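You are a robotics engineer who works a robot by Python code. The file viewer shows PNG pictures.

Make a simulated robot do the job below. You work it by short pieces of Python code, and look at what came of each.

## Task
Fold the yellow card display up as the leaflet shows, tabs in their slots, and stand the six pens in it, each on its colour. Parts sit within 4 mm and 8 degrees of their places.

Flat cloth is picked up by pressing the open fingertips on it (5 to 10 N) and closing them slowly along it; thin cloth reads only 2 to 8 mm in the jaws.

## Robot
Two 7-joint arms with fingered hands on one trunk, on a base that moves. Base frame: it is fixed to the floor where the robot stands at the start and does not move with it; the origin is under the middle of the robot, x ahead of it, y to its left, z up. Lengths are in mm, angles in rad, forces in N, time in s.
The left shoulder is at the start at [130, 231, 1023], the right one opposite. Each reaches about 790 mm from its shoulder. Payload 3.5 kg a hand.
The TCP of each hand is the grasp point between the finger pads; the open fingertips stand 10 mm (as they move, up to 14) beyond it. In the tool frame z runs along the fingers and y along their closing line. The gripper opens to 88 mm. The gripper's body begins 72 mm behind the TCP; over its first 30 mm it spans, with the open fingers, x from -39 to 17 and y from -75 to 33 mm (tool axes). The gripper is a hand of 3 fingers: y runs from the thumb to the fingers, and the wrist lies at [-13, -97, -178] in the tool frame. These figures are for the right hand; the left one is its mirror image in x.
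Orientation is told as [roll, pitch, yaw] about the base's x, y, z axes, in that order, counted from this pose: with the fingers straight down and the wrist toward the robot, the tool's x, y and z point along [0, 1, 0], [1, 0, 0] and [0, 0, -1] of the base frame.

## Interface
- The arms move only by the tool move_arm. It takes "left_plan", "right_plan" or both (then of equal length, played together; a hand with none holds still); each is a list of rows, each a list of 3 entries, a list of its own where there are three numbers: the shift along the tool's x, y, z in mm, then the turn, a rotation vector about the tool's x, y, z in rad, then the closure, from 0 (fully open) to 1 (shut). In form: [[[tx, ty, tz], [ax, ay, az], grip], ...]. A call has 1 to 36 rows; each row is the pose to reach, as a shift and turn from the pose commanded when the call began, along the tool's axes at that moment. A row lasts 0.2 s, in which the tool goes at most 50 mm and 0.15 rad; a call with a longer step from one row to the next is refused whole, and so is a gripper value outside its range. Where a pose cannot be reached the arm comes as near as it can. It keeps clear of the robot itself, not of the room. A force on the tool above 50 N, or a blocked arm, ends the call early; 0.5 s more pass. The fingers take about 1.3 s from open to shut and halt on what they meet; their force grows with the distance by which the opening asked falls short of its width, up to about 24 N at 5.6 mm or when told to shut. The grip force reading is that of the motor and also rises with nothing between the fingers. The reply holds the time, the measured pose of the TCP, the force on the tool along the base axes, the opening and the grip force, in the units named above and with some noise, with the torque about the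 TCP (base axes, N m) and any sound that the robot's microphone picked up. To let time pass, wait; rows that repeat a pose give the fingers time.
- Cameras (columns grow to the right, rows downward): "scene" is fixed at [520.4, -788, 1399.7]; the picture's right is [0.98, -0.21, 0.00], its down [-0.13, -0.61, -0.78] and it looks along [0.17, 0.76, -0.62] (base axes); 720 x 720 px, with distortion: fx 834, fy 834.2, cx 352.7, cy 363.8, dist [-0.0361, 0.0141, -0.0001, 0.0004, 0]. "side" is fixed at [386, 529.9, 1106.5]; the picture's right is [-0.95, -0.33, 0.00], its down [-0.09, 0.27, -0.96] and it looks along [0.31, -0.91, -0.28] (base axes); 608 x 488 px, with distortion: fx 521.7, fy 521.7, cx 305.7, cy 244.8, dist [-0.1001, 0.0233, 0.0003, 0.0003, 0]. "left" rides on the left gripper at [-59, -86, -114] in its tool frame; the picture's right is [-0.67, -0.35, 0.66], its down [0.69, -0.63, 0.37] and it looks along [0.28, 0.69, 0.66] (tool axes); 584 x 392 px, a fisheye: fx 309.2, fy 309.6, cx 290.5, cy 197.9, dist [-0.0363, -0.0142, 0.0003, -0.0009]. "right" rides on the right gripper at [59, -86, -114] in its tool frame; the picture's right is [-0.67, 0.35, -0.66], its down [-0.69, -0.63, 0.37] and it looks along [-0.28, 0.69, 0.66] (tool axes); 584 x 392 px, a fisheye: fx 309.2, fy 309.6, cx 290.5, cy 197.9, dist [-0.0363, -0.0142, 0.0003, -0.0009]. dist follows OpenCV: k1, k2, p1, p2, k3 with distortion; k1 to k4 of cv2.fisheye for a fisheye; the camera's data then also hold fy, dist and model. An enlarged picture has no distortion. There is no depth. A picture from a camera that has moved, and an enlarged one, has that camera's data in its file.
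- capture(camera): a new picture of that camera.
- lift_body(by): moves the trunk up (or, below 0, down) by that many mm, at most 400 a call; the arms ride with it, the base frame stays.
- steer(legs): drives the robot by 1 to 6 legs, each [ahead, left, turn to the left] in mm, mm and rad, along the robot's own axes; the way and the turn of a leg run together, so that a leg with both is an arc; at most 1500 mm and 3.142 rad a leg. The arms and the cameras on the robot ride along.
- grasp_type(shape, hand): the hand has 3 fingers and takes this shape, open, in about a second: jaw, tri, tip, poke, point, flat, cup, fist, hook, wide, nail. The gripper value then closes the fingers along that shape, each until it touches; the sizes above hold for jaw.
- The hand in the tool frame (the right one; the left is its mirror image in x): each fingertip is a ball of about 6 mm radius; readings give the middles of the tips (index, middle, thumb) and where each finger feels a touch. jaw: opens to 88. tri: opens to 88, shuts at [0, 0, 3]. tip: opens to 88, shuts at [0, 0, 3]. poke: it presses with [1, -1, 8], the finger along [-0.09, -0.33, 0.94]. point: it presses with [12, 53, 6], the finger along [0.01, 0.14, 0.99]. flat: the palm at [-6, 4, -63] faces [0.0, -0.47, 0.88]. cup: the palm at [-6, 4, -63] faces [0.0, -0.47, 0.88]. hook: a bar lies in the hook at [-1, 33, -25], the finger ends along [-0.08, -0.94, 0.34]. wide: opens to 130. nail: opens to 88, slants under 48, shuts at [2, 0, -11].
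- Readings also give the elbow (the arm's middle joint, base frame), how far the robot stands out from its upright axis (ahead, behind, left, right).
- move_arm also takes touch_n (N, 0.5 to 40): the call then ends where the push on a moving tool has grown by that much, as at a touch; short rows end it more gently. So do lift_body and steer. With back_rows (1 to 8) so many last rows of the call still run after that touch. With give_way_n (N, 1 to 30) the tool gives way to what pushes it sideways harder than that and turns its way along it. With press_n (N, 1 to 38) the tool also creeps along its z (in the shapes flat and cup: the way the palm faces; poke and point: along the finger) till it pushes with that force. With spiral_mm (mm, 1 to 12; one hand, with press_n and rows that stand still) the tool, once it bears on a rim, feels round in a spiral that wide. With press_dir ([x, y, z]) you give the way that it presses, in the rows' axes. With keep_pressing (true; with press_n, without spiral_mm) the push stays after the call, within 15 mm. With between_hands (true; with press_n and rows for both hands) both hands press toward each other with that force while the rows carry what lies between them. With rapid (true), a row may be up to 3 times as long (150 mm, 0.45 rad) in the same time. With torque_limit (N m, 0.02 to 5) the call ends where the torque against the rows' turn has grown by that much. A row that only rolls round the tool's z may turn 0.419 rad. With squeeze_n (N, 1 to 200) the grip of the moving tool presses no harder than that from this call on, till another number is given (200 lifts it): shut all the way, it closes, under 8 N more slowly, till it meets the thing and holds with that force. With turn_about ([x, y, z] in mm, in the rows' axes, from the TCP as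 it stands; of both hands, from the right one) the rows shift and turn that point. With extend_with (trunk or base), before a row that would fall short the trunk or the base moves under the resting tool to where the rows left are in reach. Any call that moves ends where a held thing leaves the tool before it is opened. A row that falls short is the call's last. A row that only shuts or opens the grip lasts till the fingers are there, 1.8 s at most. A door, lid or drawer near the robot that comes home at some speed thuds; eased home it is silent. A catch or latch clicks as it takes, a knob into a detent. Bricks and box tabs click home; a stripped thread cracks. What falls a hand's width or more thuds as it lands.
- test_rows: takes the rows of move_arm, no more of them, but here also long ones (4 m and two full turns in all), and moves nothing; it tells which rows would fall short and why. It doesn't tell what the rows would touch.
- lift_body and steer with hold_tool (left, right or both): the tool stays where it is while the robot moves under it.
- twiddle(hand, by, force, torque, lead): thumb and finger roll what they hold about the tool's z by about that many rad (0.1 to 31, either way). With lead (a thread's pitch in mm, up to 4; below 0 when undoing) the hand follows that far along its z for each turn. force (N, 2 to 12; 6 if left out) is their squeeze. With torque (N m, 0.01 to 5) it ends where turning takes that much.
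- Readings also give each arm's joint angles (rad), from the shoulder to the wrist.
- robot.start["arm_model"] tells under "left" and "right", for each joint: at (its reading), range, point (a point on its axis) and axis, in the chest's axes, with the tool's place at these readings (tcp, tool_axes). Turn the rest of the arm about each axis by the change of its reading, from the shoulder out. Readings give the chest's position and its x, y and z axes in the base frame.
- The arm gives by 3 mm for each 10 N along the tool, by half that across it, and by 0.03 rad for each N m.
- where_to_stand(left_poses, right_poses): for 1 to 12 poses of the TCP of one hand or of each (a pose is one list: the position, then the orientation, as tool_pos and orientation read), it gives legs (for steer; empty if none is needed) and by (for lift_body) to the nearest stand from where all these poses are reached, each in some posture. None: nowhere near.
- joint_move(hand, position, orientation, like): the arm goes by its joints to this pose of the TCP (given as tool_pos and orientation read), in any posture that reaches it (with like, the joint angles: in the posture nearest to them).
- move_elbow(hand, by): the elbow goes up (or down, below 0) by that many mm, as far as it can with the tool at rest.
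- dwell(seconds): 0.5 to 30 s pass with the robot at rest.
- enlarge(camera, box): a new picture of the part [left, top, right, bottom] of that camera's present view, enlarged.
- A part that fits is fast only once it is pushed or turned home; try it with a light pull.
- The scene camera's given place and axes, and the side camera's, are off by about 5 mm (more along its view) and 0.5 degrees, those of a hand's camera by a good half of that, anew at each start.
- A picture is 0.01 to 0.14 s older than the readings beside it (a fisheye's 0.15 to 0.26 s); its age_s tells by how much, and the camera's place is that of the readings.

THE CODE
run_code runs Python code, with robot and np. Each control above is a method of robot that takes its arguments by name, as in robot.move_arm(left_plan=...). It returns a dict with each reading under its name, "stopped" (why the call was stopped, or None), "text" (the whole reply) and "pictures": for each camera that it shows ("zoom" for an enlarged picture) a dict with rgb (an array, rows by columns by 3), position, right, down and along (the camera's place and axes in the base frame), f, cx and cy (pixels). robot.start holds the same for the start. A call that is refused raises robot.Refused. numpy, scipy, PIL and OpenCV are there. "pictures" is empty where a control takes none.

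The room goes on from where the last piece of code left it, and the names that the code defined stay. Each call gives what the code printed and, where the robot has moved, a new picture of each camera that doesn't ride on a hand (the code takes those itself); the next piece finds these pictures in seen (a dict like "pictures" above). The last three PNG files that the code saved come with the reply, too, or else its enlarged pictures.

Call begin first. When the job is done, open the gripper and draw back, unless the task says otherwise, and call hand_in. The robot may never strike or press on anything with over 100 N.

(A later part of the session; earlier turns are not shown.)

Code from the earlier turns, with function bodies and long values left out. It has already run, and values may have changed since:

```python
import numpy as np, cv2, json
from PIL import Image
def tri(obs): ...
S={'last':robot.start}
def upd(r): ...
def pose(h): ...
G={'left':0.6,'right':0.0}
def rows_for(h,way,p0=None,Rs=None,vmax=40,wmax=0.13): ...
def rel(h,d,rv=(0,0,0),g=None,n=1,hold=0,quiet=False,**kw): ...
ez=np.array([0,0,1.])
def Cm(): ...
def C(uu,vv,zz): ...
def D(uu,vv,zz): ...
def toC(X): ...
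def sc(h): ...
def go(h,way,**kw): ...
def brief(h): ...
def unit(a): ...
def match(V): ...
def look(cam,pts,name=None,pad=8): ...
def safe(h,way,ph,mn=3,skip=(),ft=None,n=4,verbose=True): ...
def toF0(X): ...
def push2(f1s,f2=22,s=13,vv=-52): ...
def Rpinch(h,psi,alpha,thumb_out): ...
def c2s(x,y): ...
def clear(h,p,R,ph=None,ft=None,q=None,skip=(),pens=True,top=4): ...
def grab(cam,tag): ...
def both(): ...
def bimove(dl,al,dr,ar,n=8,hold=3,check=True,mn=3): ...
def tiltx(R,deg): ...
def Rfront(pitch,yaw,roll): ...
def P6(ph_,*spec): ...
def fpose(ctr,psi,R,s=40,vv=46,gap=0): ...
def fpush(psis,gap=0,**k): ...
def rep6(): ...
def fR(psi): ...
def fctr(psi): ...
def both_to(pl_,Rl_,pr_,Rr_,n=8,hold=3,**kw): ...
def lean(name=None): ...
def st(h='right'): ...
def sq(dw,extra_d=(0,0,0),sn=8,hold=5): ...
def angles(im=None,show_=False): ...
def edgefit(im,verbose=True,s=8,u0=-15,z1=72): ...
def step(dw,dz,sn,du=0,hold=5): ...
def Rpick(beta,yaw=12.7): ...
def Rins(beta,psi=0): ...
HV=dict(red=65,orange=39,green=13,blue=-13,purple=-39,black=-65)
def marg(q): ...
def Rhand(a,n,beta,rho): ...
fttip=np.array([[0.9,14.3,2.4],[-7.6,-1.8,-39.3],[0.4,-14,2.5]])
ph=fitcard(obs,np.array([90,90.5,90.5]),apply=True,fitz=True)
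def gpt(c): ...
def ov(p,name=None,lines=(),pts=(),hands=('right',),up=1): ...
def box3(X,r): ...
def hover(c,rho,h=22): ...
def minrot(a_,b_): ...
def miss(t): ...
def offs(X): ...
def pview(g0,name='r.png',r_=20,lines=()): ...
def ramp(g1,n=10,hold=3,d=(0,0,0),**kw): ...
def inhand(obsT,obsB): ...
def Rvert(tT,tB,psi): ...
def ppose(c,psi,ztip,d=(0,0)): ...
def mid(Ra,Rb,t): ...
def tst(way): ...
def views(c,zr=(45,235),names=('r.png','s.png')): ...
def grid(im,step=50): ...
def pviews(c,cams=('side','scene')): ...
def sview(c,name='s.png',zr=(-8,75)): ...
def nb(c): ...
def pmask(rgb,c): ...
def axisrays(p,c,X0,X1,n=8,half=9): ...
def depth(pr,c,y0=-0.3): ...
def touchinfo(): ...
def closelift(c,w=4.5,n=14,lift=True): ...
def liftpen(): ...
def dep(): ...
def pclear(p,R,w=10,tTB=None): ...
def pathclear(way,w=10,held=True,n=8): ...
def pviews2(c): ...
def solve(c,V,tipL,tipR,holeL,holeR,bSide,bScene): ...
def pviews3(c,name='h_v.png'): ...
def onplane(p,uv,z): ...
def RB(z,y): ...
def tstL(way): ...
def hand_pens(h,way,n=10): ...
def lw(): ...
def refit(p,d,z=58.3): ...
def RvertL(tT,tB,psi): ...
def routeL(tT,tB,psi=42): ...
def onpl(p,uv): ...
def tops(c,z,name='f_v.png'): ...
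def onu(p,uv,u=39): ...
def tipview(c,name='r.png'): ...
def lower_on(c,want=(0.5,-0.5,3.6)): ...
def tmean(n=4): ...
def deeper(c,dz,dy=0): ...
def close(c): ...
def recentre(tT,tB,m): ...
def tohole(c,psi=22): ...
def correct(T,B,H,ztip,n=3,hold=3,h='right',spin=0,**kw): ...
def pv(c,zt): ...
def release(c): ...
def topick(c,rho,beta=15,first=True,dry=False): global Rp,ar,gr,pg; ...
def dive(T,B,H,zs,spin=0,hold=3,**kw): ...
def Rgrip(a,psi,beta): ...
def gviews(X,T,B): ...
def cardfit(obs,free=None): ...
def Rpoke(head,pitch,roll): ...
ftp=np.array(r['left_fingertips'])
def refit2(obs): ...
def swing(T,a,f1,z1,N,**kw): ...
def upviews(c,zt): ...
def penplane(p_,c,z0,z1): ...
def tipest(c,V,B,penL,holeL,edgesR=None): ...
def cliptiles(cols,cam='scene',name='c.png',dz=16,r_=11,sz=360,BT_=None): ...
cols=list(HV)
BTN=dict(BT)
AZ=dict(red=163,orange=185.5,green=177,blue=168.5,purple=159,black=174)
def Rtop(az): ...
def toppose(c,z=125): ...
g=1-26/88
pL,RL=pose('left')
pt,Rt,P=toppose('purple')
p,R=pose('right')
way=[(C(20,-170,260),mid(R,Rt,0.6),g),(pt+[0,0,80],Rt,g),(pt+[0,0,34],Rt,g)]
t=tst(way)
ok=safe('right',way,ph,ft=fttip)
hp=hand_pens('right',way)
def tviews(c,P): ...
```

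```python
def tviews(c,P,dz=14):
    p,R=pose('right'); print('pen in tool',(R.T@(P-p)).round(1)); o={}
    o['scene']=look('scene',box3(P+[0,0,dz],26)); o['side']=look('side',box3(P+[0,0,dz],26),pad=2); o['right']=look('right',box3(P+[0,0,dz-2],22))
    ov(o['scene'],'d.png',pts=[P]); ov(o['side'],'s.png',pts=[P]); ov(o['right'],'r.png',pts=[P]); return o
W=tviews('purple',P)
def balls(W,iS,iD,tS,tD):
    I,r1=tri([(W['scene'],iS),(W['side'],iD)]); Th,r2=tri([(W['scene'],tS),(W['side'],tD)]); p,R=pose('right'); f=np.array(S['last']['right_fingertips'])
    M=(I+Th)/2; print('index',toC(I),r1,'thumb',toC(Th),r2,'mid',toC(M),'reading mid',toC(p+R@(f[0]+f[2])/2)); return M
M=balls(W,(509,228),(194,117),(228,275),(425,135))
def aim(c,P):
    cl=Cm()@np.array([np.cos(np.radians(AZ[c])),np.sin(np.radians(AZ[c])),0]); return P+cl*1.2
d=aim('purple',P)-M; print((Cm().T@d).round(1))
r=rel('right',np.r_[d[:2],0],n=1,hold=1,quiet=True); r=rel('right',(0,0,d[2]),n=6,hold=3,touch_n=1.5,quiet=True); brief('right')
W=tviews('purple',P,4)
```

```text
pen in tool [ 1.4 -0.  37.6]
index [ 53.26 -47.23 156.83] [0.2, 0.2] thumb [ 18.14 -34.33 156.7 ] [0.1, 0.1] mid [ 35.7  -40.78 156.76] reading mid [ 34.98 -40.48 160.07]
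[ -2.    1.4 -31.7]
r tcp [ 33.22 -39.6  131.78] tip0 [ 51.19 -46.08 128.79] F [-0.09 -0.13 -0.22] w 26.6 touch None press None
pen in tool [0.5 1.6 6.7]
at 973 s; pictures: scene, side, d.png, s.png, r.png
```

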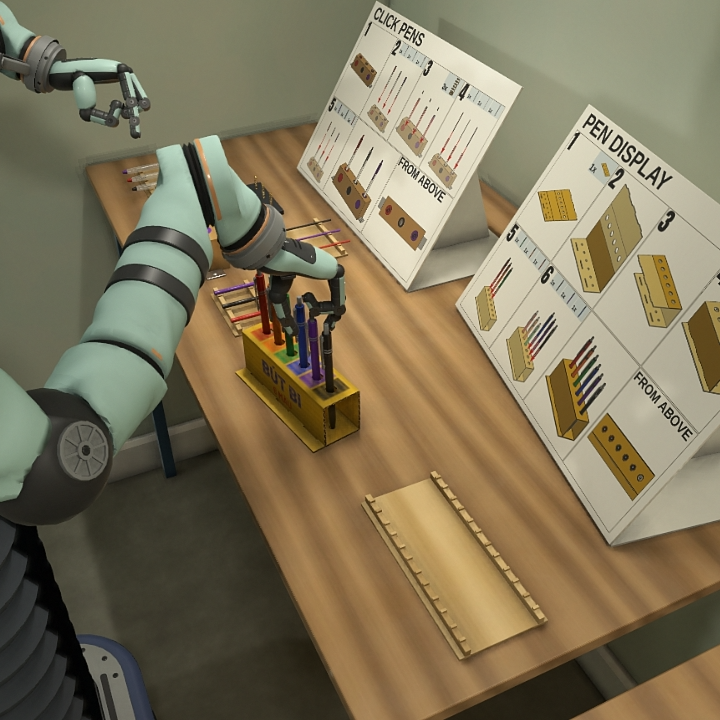

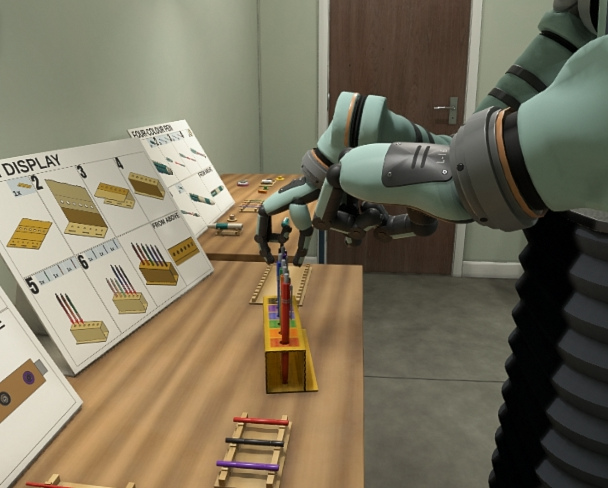

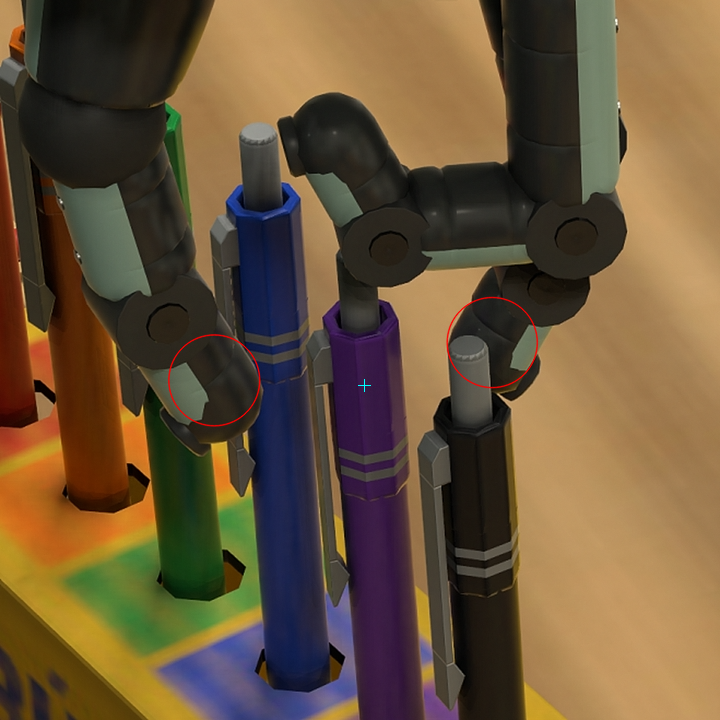

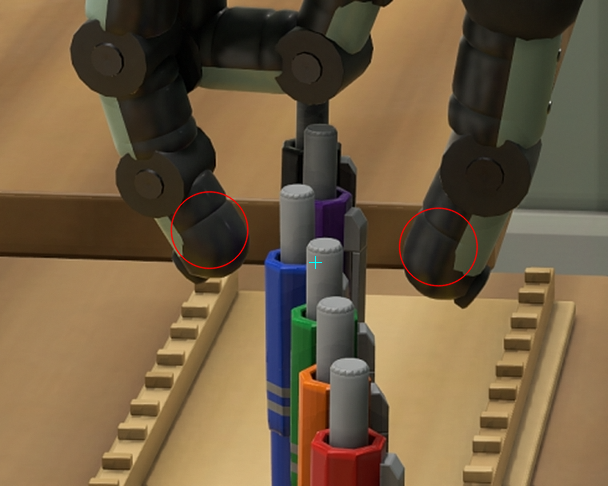

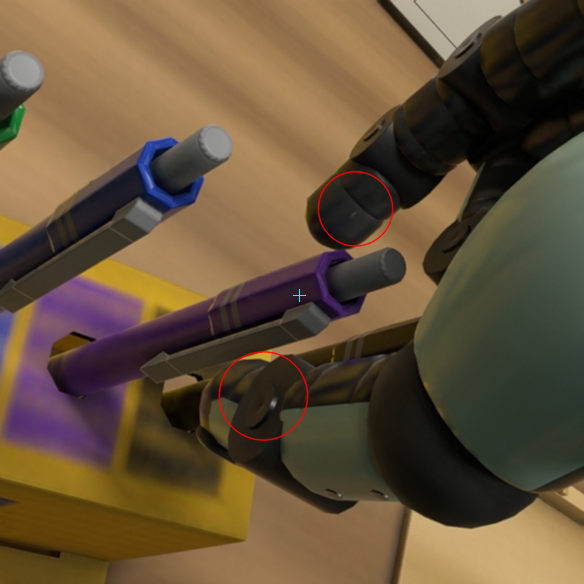

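```python
M=balls(W,(495,354),(210,243),(219,397),(437,262))
K,rk=tri([(W['scene'],(383,236)),(W['side'],(308,64))]); print('knuckle',toC(K),rk,'button',toC(BTN['purple']))
print('aim',toC(aim('purple',P)))
```

```text
index [ 51.43 -46.24 126.56] [0.2, 0.2] thumb [ 16.55 -32.82 126.8 ] [0.1, 0.1] mid [ 33.99 -39.53 126.68] reading mid [ 33.71 -39.16 129.17]
knuckle [ 34.65 -47.79 154.38] [0.9, 0.9] button [ 34.13 -39.91 146.63]
aim [ 33.73 -39.34 125.04]
at 973 s; pictures: none, as the robot has not moved
```

```python
r=ramp(1-7/88,n=16,hold=3,squeeze_n=3); m=tmean(2)
W=tviews('purple',P,4)
```

```text
t 977.3 gf 2.9 r tcp [ 33.31 -39.64 131.78] tip0 [ 43.82 -43.79 129.09] F [-0.1   0.04  0.19] w 12.9 touch [[0.3, 6.8, 3.2], None, [0.4, -5.8, 1.5]] press None
    [-0.1, 11.3, 2.7] [0.1, -10.7, 1.6]
touch mean [[-0.0, 6.6, 2.9], [-0.0, -5.8, 1.8]] z 2.35 sep 12.3 balls [-0.1, 11.3, 2.7] [0.1, -10.7, 1.6] w 12.9 gf 2.9
pen in tool [0.5 1.5 6.7]
at 978 s; pictures: scene, side, d.png, s.png, r.png
```

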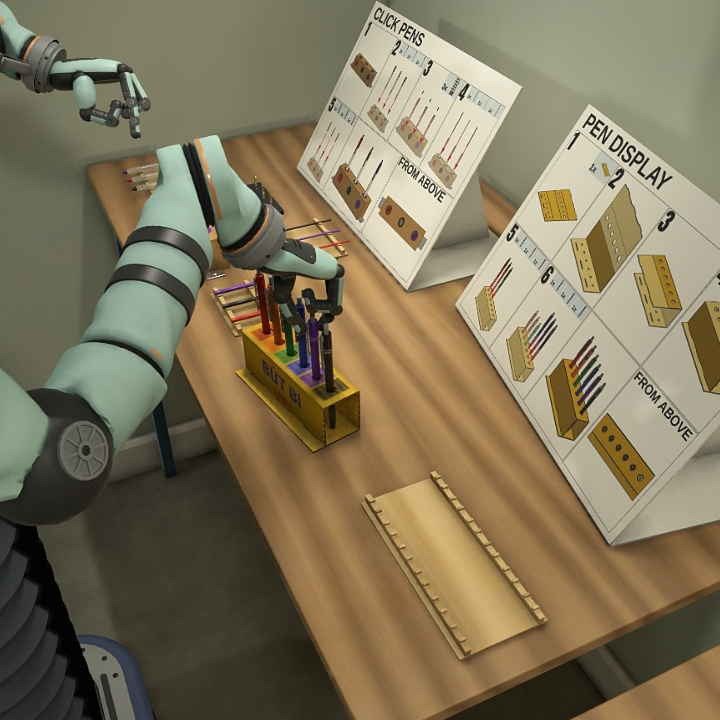

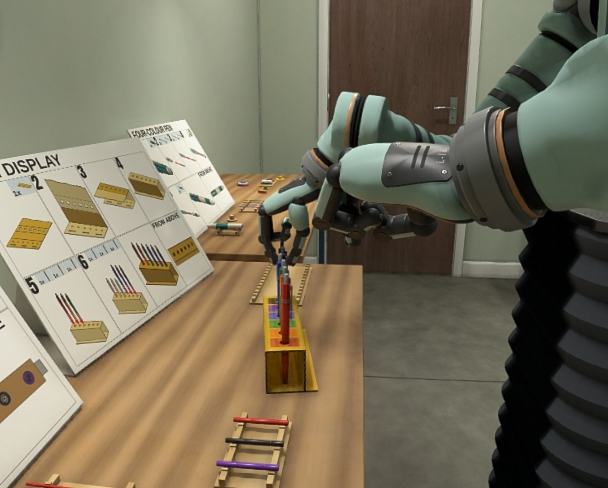

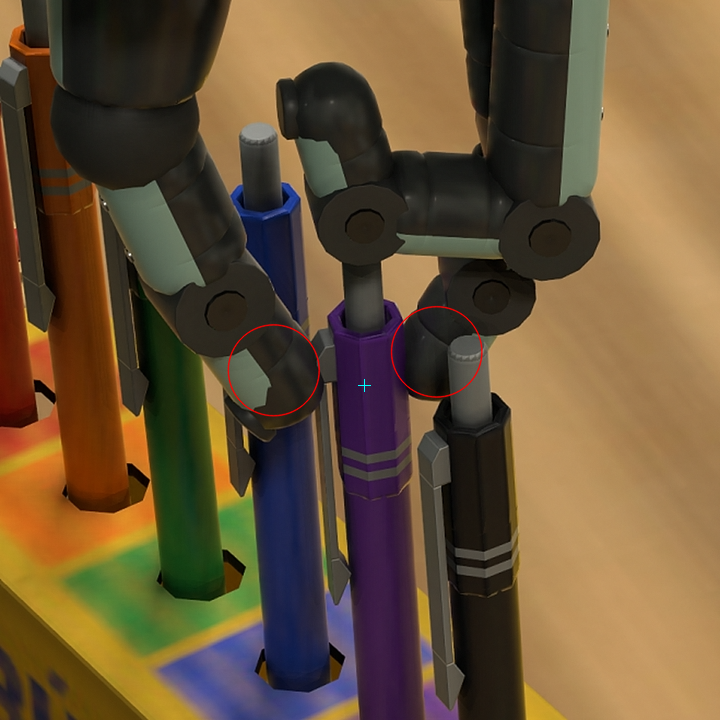

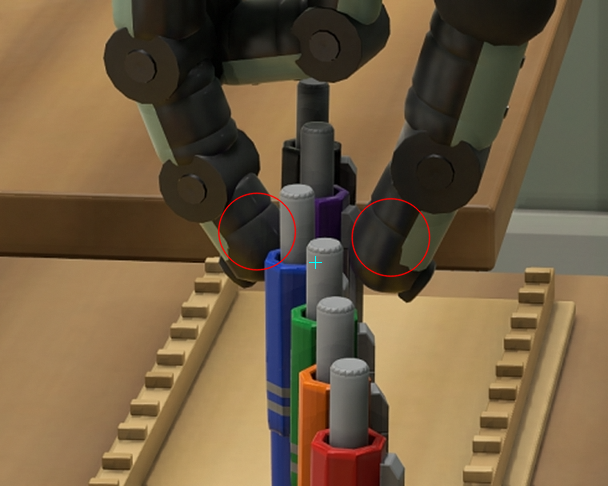

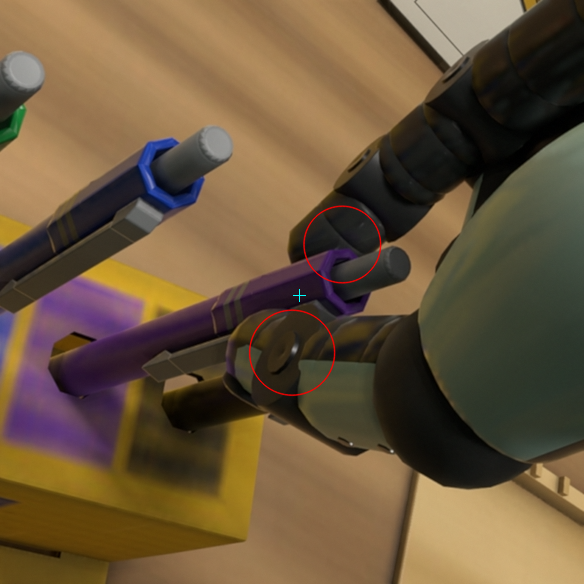

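```python
def turnrel(c,deg,shift):
    r=rel('right',shift,ez*np.radians(deg),n=8,hold=2,quiet=True); brief('right')
    r=ramp(1-26/88,n=10,hold=2)
    r=rel('right',(0,0,36),n=5,hold=2,quiet=True); brief('right')
turnrel('purple',21,D(1.0,0.5,0))
def btnviews():
    V={}
    for cam in ('side','scene'): V[cam]=look(cam,np.r_[box3(C(39,-65,146),8),box3(C(39,65,146),8)],pad=2)
    a_=ov(V['side'],hands=()); b_=ov(V['scene'],hands=()); a_=np.vstack([a_,np.zeros((720-a_.shape[0],a_.shape[1],3),np.uint8)])
    Image.fromarray(np.hstack([a_,b_])).save('f_v.png'); return V
pt,Rt,P=toppose('blue'); way=[(pt+[0,0,38],Rt,g)]; t=tst(way+[(pt+[0,0,3],Rt,g),(pt+[0,0,3],Rtop(0),g)]); print(t,hand_pens('right',way))
if 'short' not in t: go('right',way,vmax=12,wmax=0.08,hold=3,quiet=True)
V=btnviews(); o1=cliptiles(cols,'scene','c.png',BT_=BTN)
```

```text
r tcp [ 33.62 -39.67 131.38] tip0 [ 44.93 -39.81 128.69] F [0.14 0.32 0.49] w 12.9 touch [[-0.3, 6.0, 3.9], None, [-0.1, -5.9, 2.0]] press None
t 983.0 gf 0.0 r tcp [ 33.76 -39.62 131.48] tip0 [ 52.76 -38.98 127.49] F [-0.17  0.06  0.  ] w 25.5 touch None press None
    [0.7, 19.0, 4.0] [0.0, -18.7, 1.7]
r tcp [ 34.21 -37.85 166.98] tip0 [ 53.21 -37.21 162.99] F [-0.48  0.16 -0.18] w 25.5 touch None press None
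every row is in reach (np.float64(10.4), 'indextip', 'purple')
{'red': np.float64(-26.9), 'orange': np.float64(-27.9), 'green': np.float64(-28.8), 'blue': np.float64(-30.6), 'purple': np.float64(-31.1), 'black': np.float64(-32.2)} 16.363636363636363
at 986 s; pictures: scene, side, f_v.png, c.png
```

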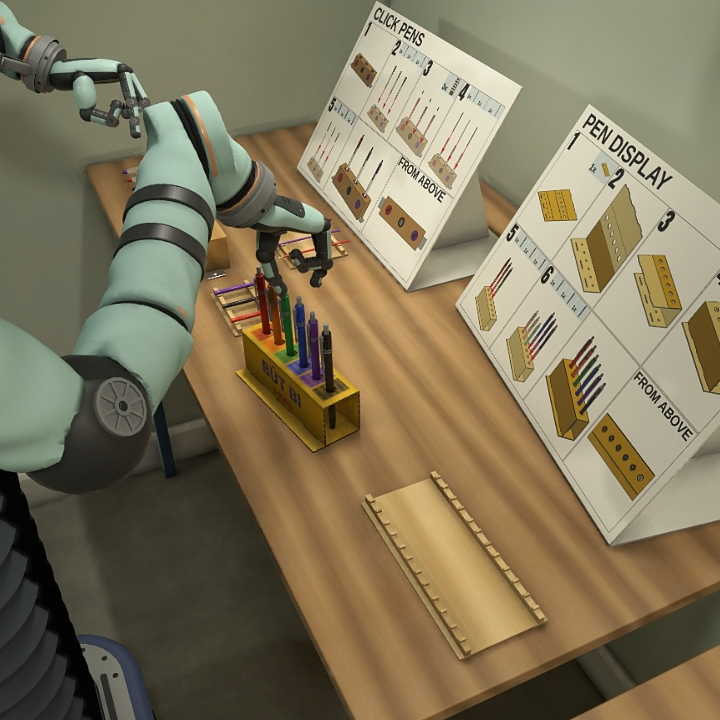

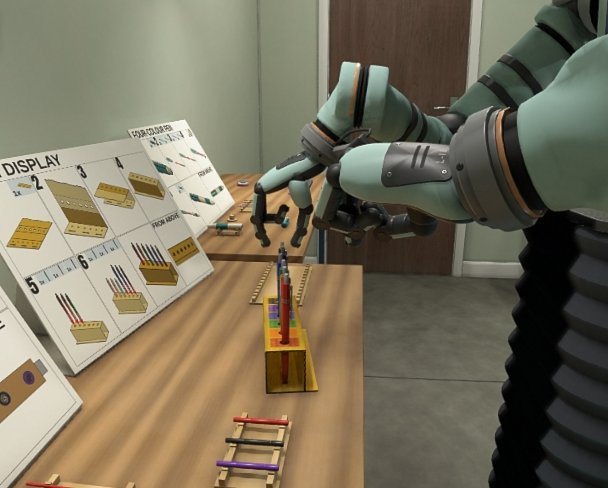

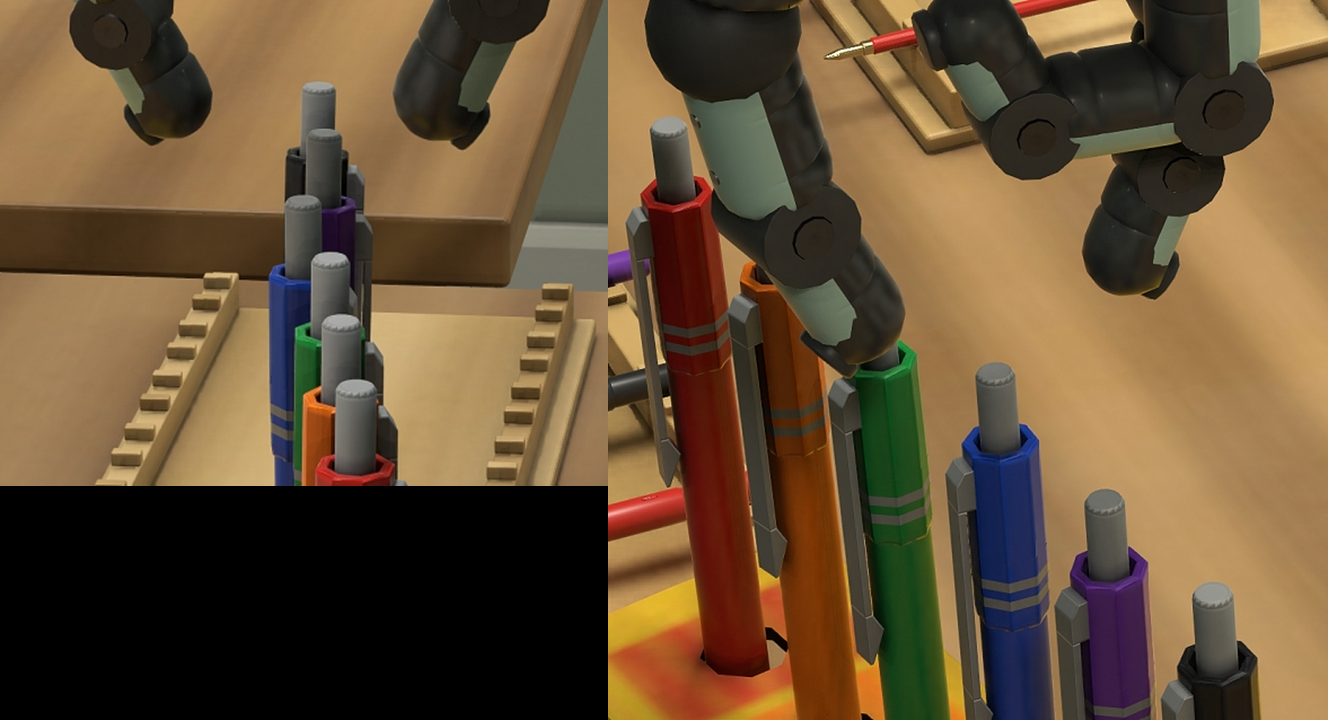

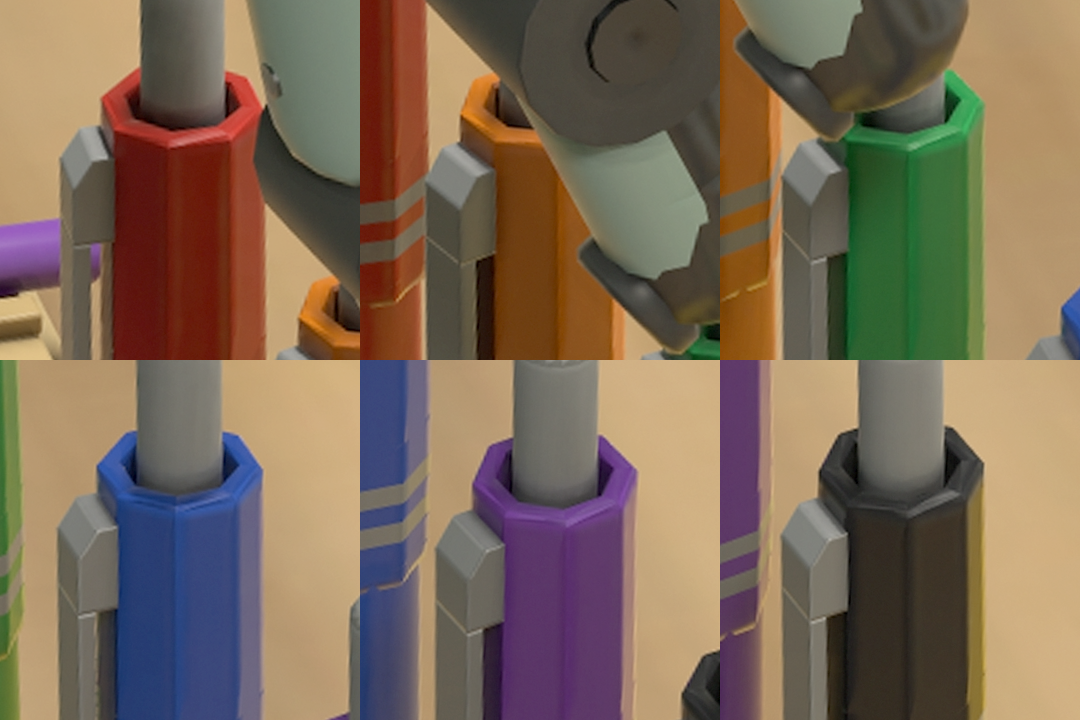

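```python
for c,s_,n_ in [('blue',(303,202),(995,372)),('purple',(324,135),(1105,500))]:
    B,rB=tri([(V['side'],s_),(V['scene'],(n_[0]-608,n_[1]))]); BTN[c]=B; print(c,toC(B),rB)
pt,Rt,P=toppose('blue',127)
M=balls(V,(1127-608,251),(173,99),(859-608,315),(434,100))
d=aim('blue',P)-M; print((Cm().T@d).round(1))
r=rel('right',np.r_[d[:2],0],n=1,hold=1,quiet=True); r=rel('right',(0,0,d[2]),n=6,hold=3,touch_n=1.5,quiet=True); brief('right')
W=tviews('blue',P,4)
```

```text
blue [ 38.84  -8.82 146.62] [0.3, 0.3]
purple [ 34.42 -41.21 146.58] [0.3, 0.3]
index [ 56.72 -13.6  160.78] [0.4, 0.4] thumb [ 20.49  -6.68 161.61] [0.2, 0.2] mid [ 38.6  -10.14 161.2 ] reading mid [ 36.86  -9.44 164.13]
[ -0.9   1.  -34.2]
r tcp [ 35.77  -9.47 131.38] tip0 [ 54.56 -12.48 127.43] F [-0.32  0.19 -0.38] w 25.5 touch None press None
pen in tool [0.7 3.  4.4]
at 989 s; pictures: scene, side, d.png, s.png, r.png
```

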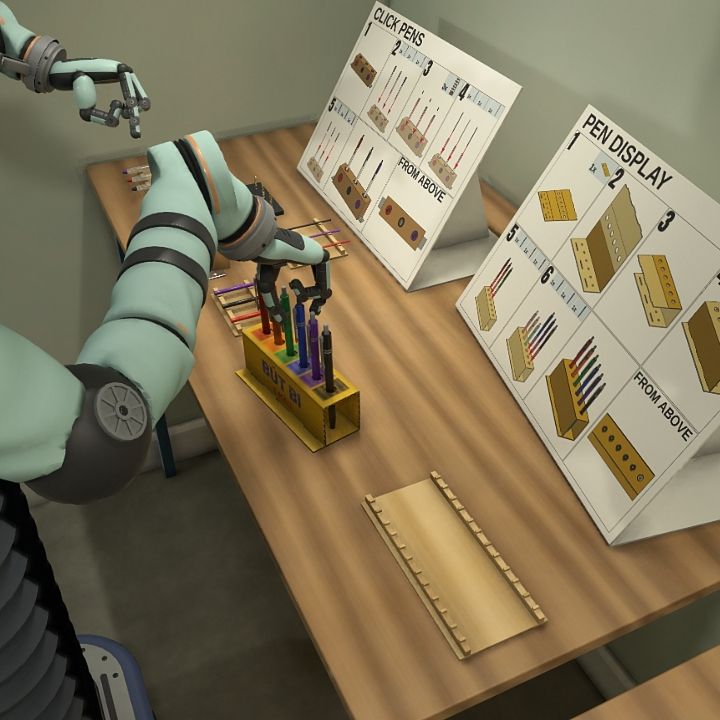

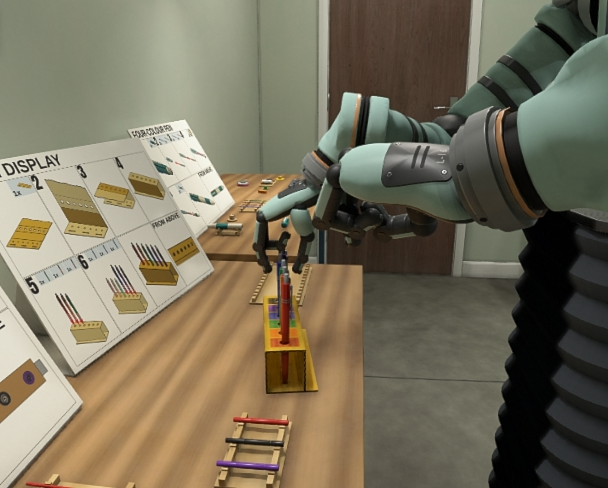

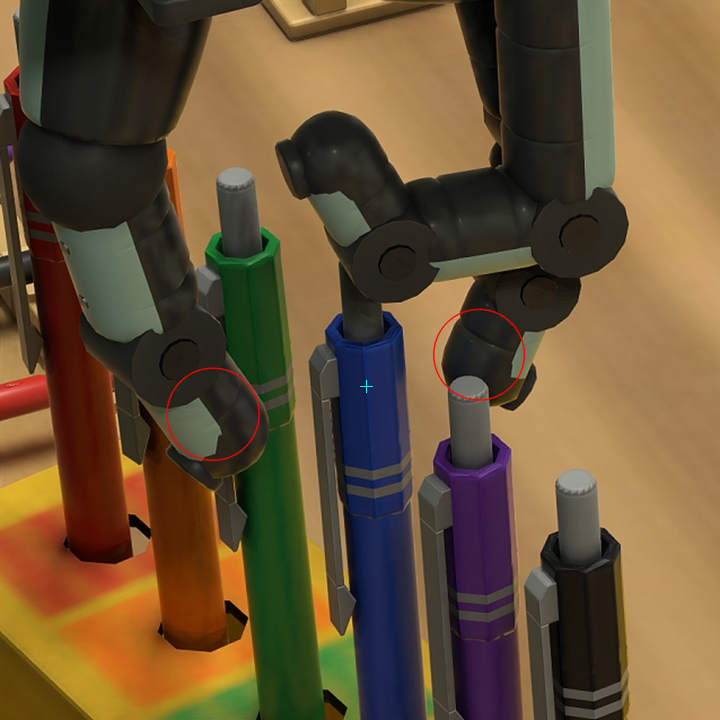

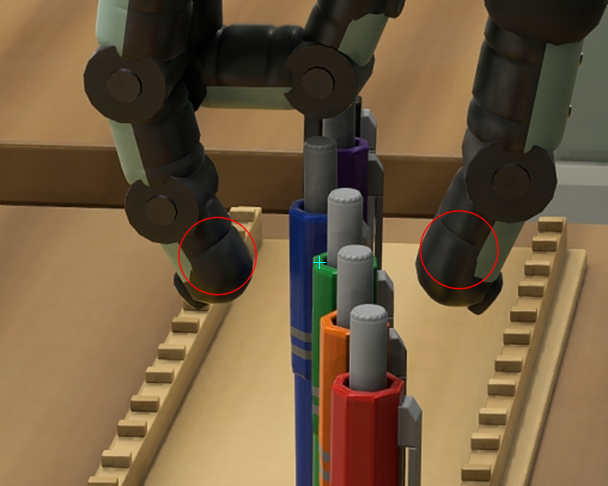

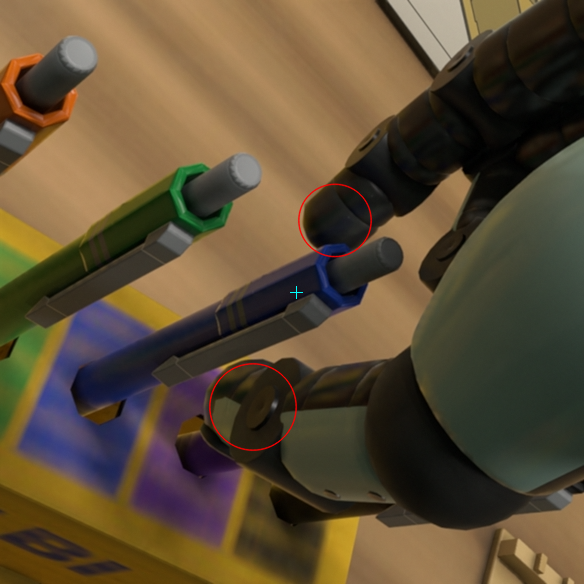

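```python
M=balls(W,(486,366),(217,267),(224,431),(453,268)); d=aim('blue',P)-M; print((Cm().T@d).round(1))
p,R=pose('right'); dt=R.T@d; print('in tool',dt.round(1))
if abs(dt[0])<1.1 and abs(dt[1])<2:
    r=ramp(1-7/88,n=16,hold=3,squeeze_n=3); m=tmean(2)
    if m is not None and m[0,1]-m[1,1]>11:
        turnrel('blue',11.5,D(-1.5,-1.5,0))
        pt,Rt,P=toppose('red',127); way=[(pt+[0,0,38],Rt,g)]; t=tst(way+[(pt+[0,0,3],Rt,g),(pt+[0,0,3],Rtop(1),g)]); print(t,hand_pens('right',way))
        if 'short' not in t: go('right',way,vmax=16,wmax=0.08,hold=3,quiet=True)
V=btnviews(); o1=cliptiles(cols,'scene','c.png',BT_=BTN)
```

```text
index [ 55.01 -13.16 125.41] [0.3, 0.3] thumb [ 18.6   -6.33 126.43] [0.2, 0.2] mid [ 36.8   -9.75 125.92] reading mid [ 35.99  -9.17 128.53]
[0.9 0.6 1.1]
in tool [ 0.8  0.8 -1.1]
t 992.9 gf 2.7 r tcp [ 35.73  -9.57 131.38] tip0 [ 47.61 -11.41 128.51] F [ 0.09 -0.02  0.  ] w 13.4 touch [[0.4, 6.0, 3.0], None, [0.1, -6.3, 2.4]] press None
    [0.5, 12.0, 2.9] [0.1, -10.4, 1.9]
touch mean [[0.0, 6.4, 3.2], [0.0, -6.2, 1.8]] z 2.55 sep 12.6 balls [0.5, 12.0, 2.9] [0.1, -10.4, 1.9] w 13.4 gf 2.8
r tcp [ 33.43 -11.07 131.18] tip0 [ 45.43 -10.51 128.29] F [-0.07 -0.14 -0.4 ] w 13.5 touch [[-0.2, 6.2, 2.8], None, [0.5, -6.0, 1.8]] press None
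t 999.0 gf 0.0 r tcp [ 33.43 -11.07 131.18] tip0 [ 52.73 -11.46 128.28] F [-0.11 -0.04  0.02] w 27.6 touch None press None
    [-0.5, 19.3, 2.9] [0.1, -19.5, 2.3]
r tcp [ 34.28 -11.11 168.88] tip0 [ 53.59 -11.51 166.  ] F [ 0.16 -0.1  -0.13] w 27.3 touch None press None
every row is in reach (np.float64(10.6), 'indextip', 'red')
{'red': np.float64(-26.9), 'orange': np.float64(-27.9), 'green': np.float64(-28.8), 'blue': np.float64(-30.5), 'purple': np.float64(-31.4), 'black': np.float64(-32.2)} 16.363636363636363
at 1002 s; pictures: scene, side, f_v.png, c.png
```

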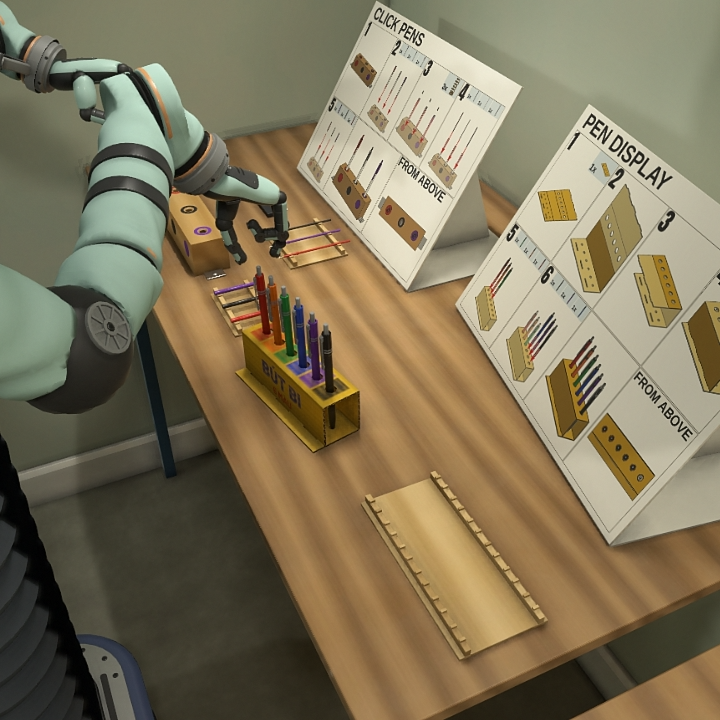

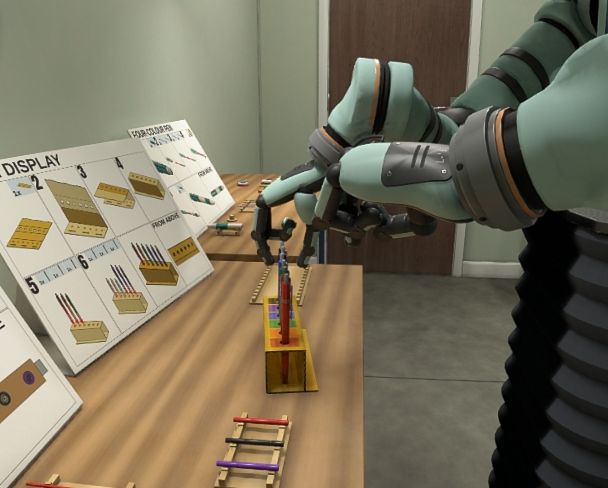

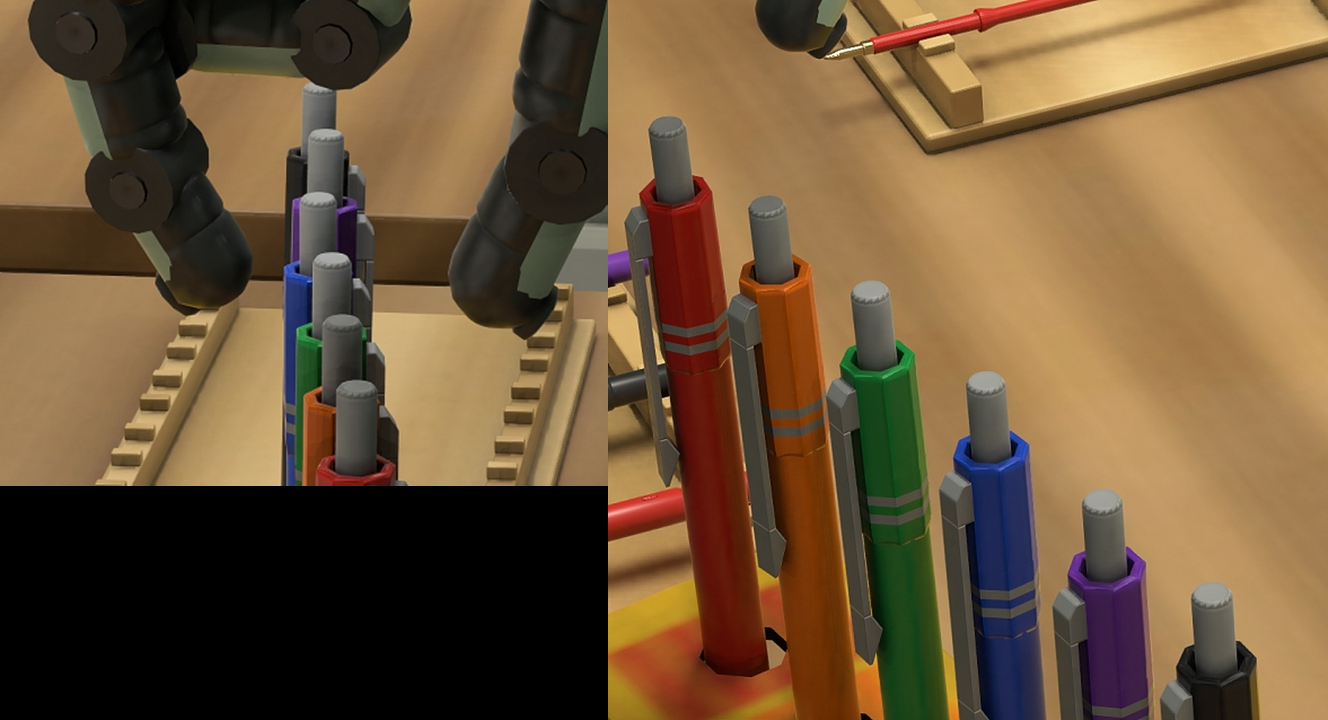

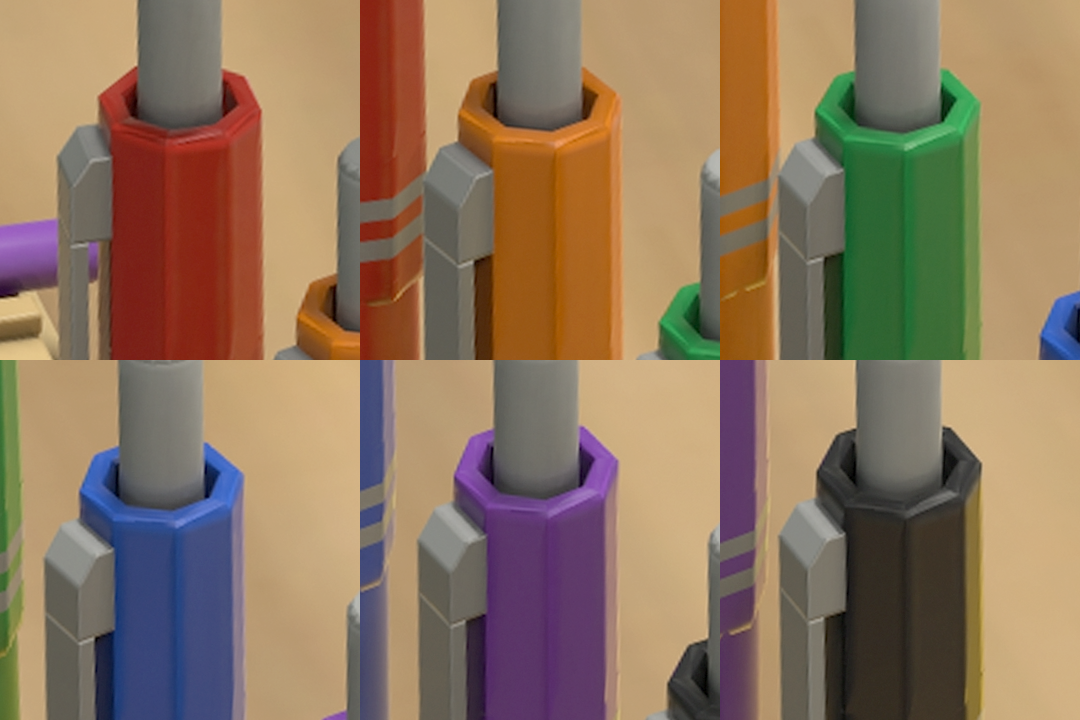

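```python
for c,s_,n_ in [('red',(356,387),(667,125)),('blue',(318,198),(986,381))]:
    B,rB=tri([(V['side'],s_),(V['scene'],(n_[0]-608,n_[1]))]); BTN[c]=B; print(c,toC(B),rB)
pt,Rt,P=toppose('red',127); W=tviews('red',P,20)
```

```text
red [ 35.43  68.29 146.64] [0.2, 0.2]
blue [ 36.68 -10.05 146.76] [0.3, 0.3]
pen in tool [-0.4  0.7 40.4]
at 1002 s; pictures: d.png, s.png, r.png
```

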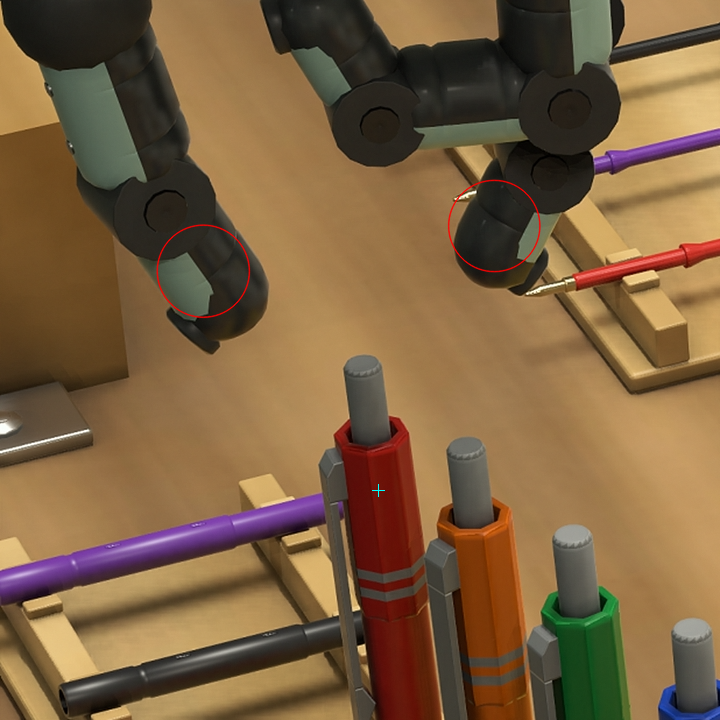

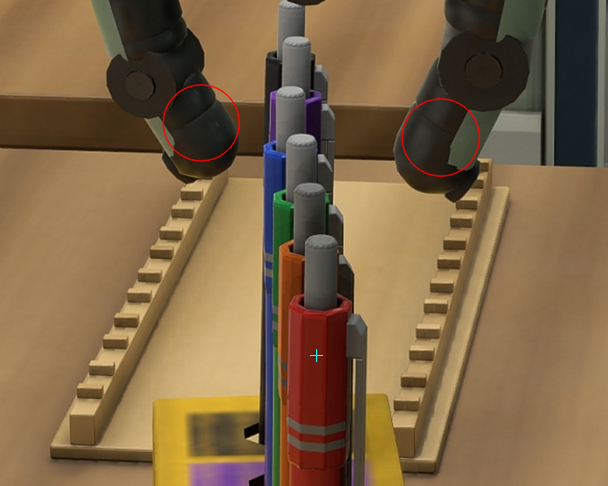

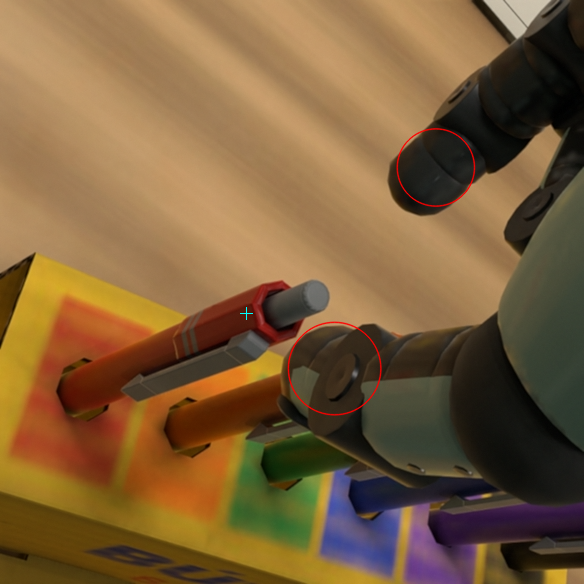

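```python
M=balls(W,(498,246),(198,141),(223,295),(434,155))
d=aim('red',P)-M+[0,0,0.7]; print((Cm().T@d).round(1))
r=rel('right',np.r_[d[:2],0],n=1,hold=1,quiet=True); r=rel('right',(0,0,d[2]),n=6,hold=3,touch_n=1.5,quiet=True); brief('right')
W=tviews('red',P,4)
```

```text
index [ 53.96  61.94 161.4 ] [0.1, 0.1] thumb [ 17.83  72.21 161.64] [0.4, 0.4] mid [ 35.9   67.07 161.52] reading mid [ 35.    68.12 164.88]
[ -1.1   1.1 -33.8]
r tcp [ 34.46  68.46 133.58] tip0 [ 52.76  62.28 130.73] F [-0.05  0.19 -0.22] w 27.3 touch None press None
pen in tool [-0.2  1.5  6.5]
at 1005 s; pictures: scene, side, d.png, s.png, r.png
```

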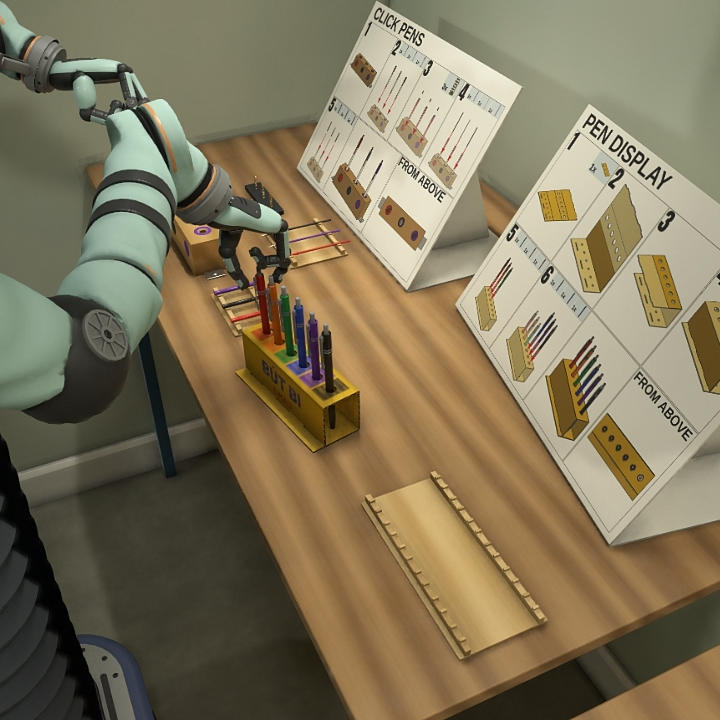

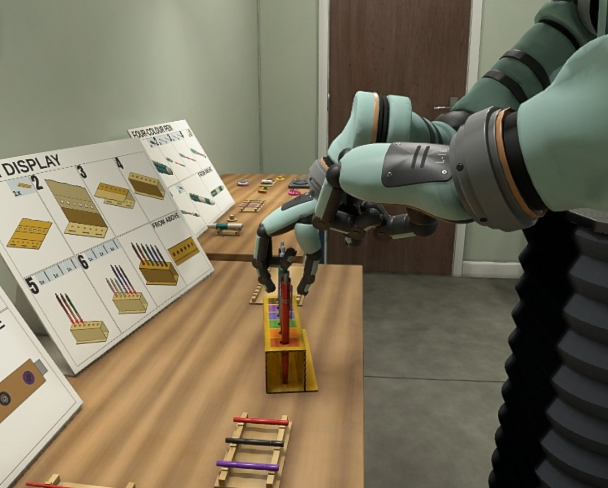

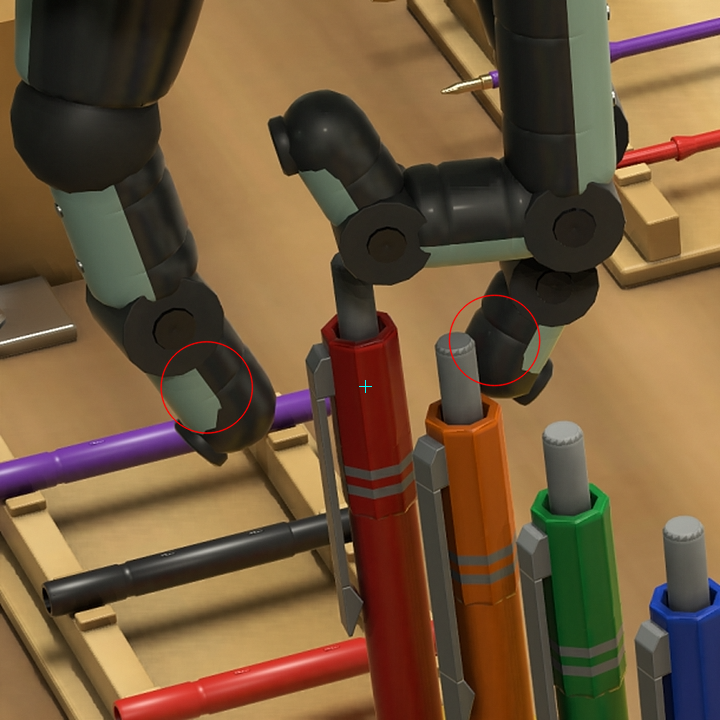

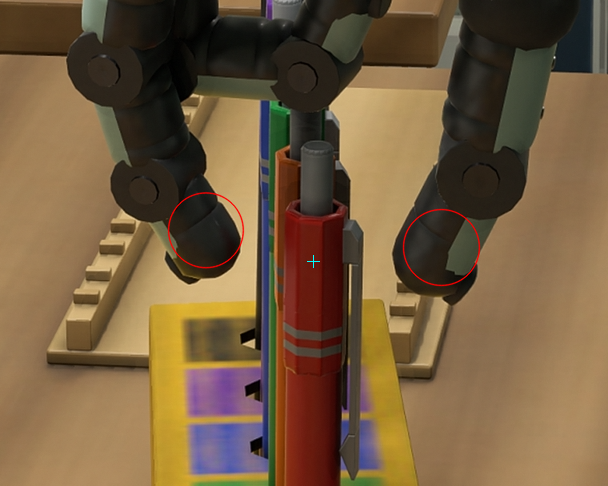

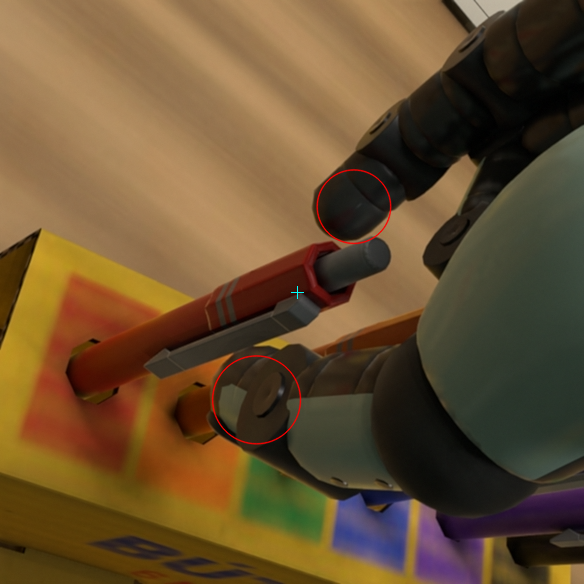

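```python
M=balls(W,(502,357),(204,242),(229,408),(432,259)); d=aim('red',P)-M; print((Cm().T@d).round(1))
p,R=pose('right'); dt=R.T@d; print('in tool',dt.round(1))
if abs(dt[0])<1.1 and abs(dt[1])<2:
    r=ramp(1-7/88,n=16,hold=3,squeeze_n=3); m=tmean(2)
    if m is not None and m[0,1]-m[1,1]>11:
        print(tst([(p,Rtop(1),G['right'])]))
        turnrel('red',17,D(0.3,-0.8,0))
    V=btnviews(); o1=cliptiles(cols,'scene','c.png',BT_=BTN)
else:
    r=rel('right',np.r_[d[:2],0],n=2,hold=3,quiet=True); brief('right'); W=tviews('red',P,4)
```

```text
index [ 53.22  61.29 128.24] [0.1, 0.1] thumb [ 17.48  71.94 128.33] [0.3, 0.3] mid [ 35.35  66.62 128.28] reading mid [ 34.31  68.31 130.98]
[-0.6  1.6 -1.2]
in tool [ 1.3 -1.   1.2]
r tcp [ 32.85  69.28 132.98] tip0 [ 51.15  63.09 130.13] F [ 0.04 -0.23 -0.36] w 27.3 touch None press None
pen in tool [-0.5  3.3  5.9]
at 1006 s; pictures: scene, side, d.png, s.png, r.png
```

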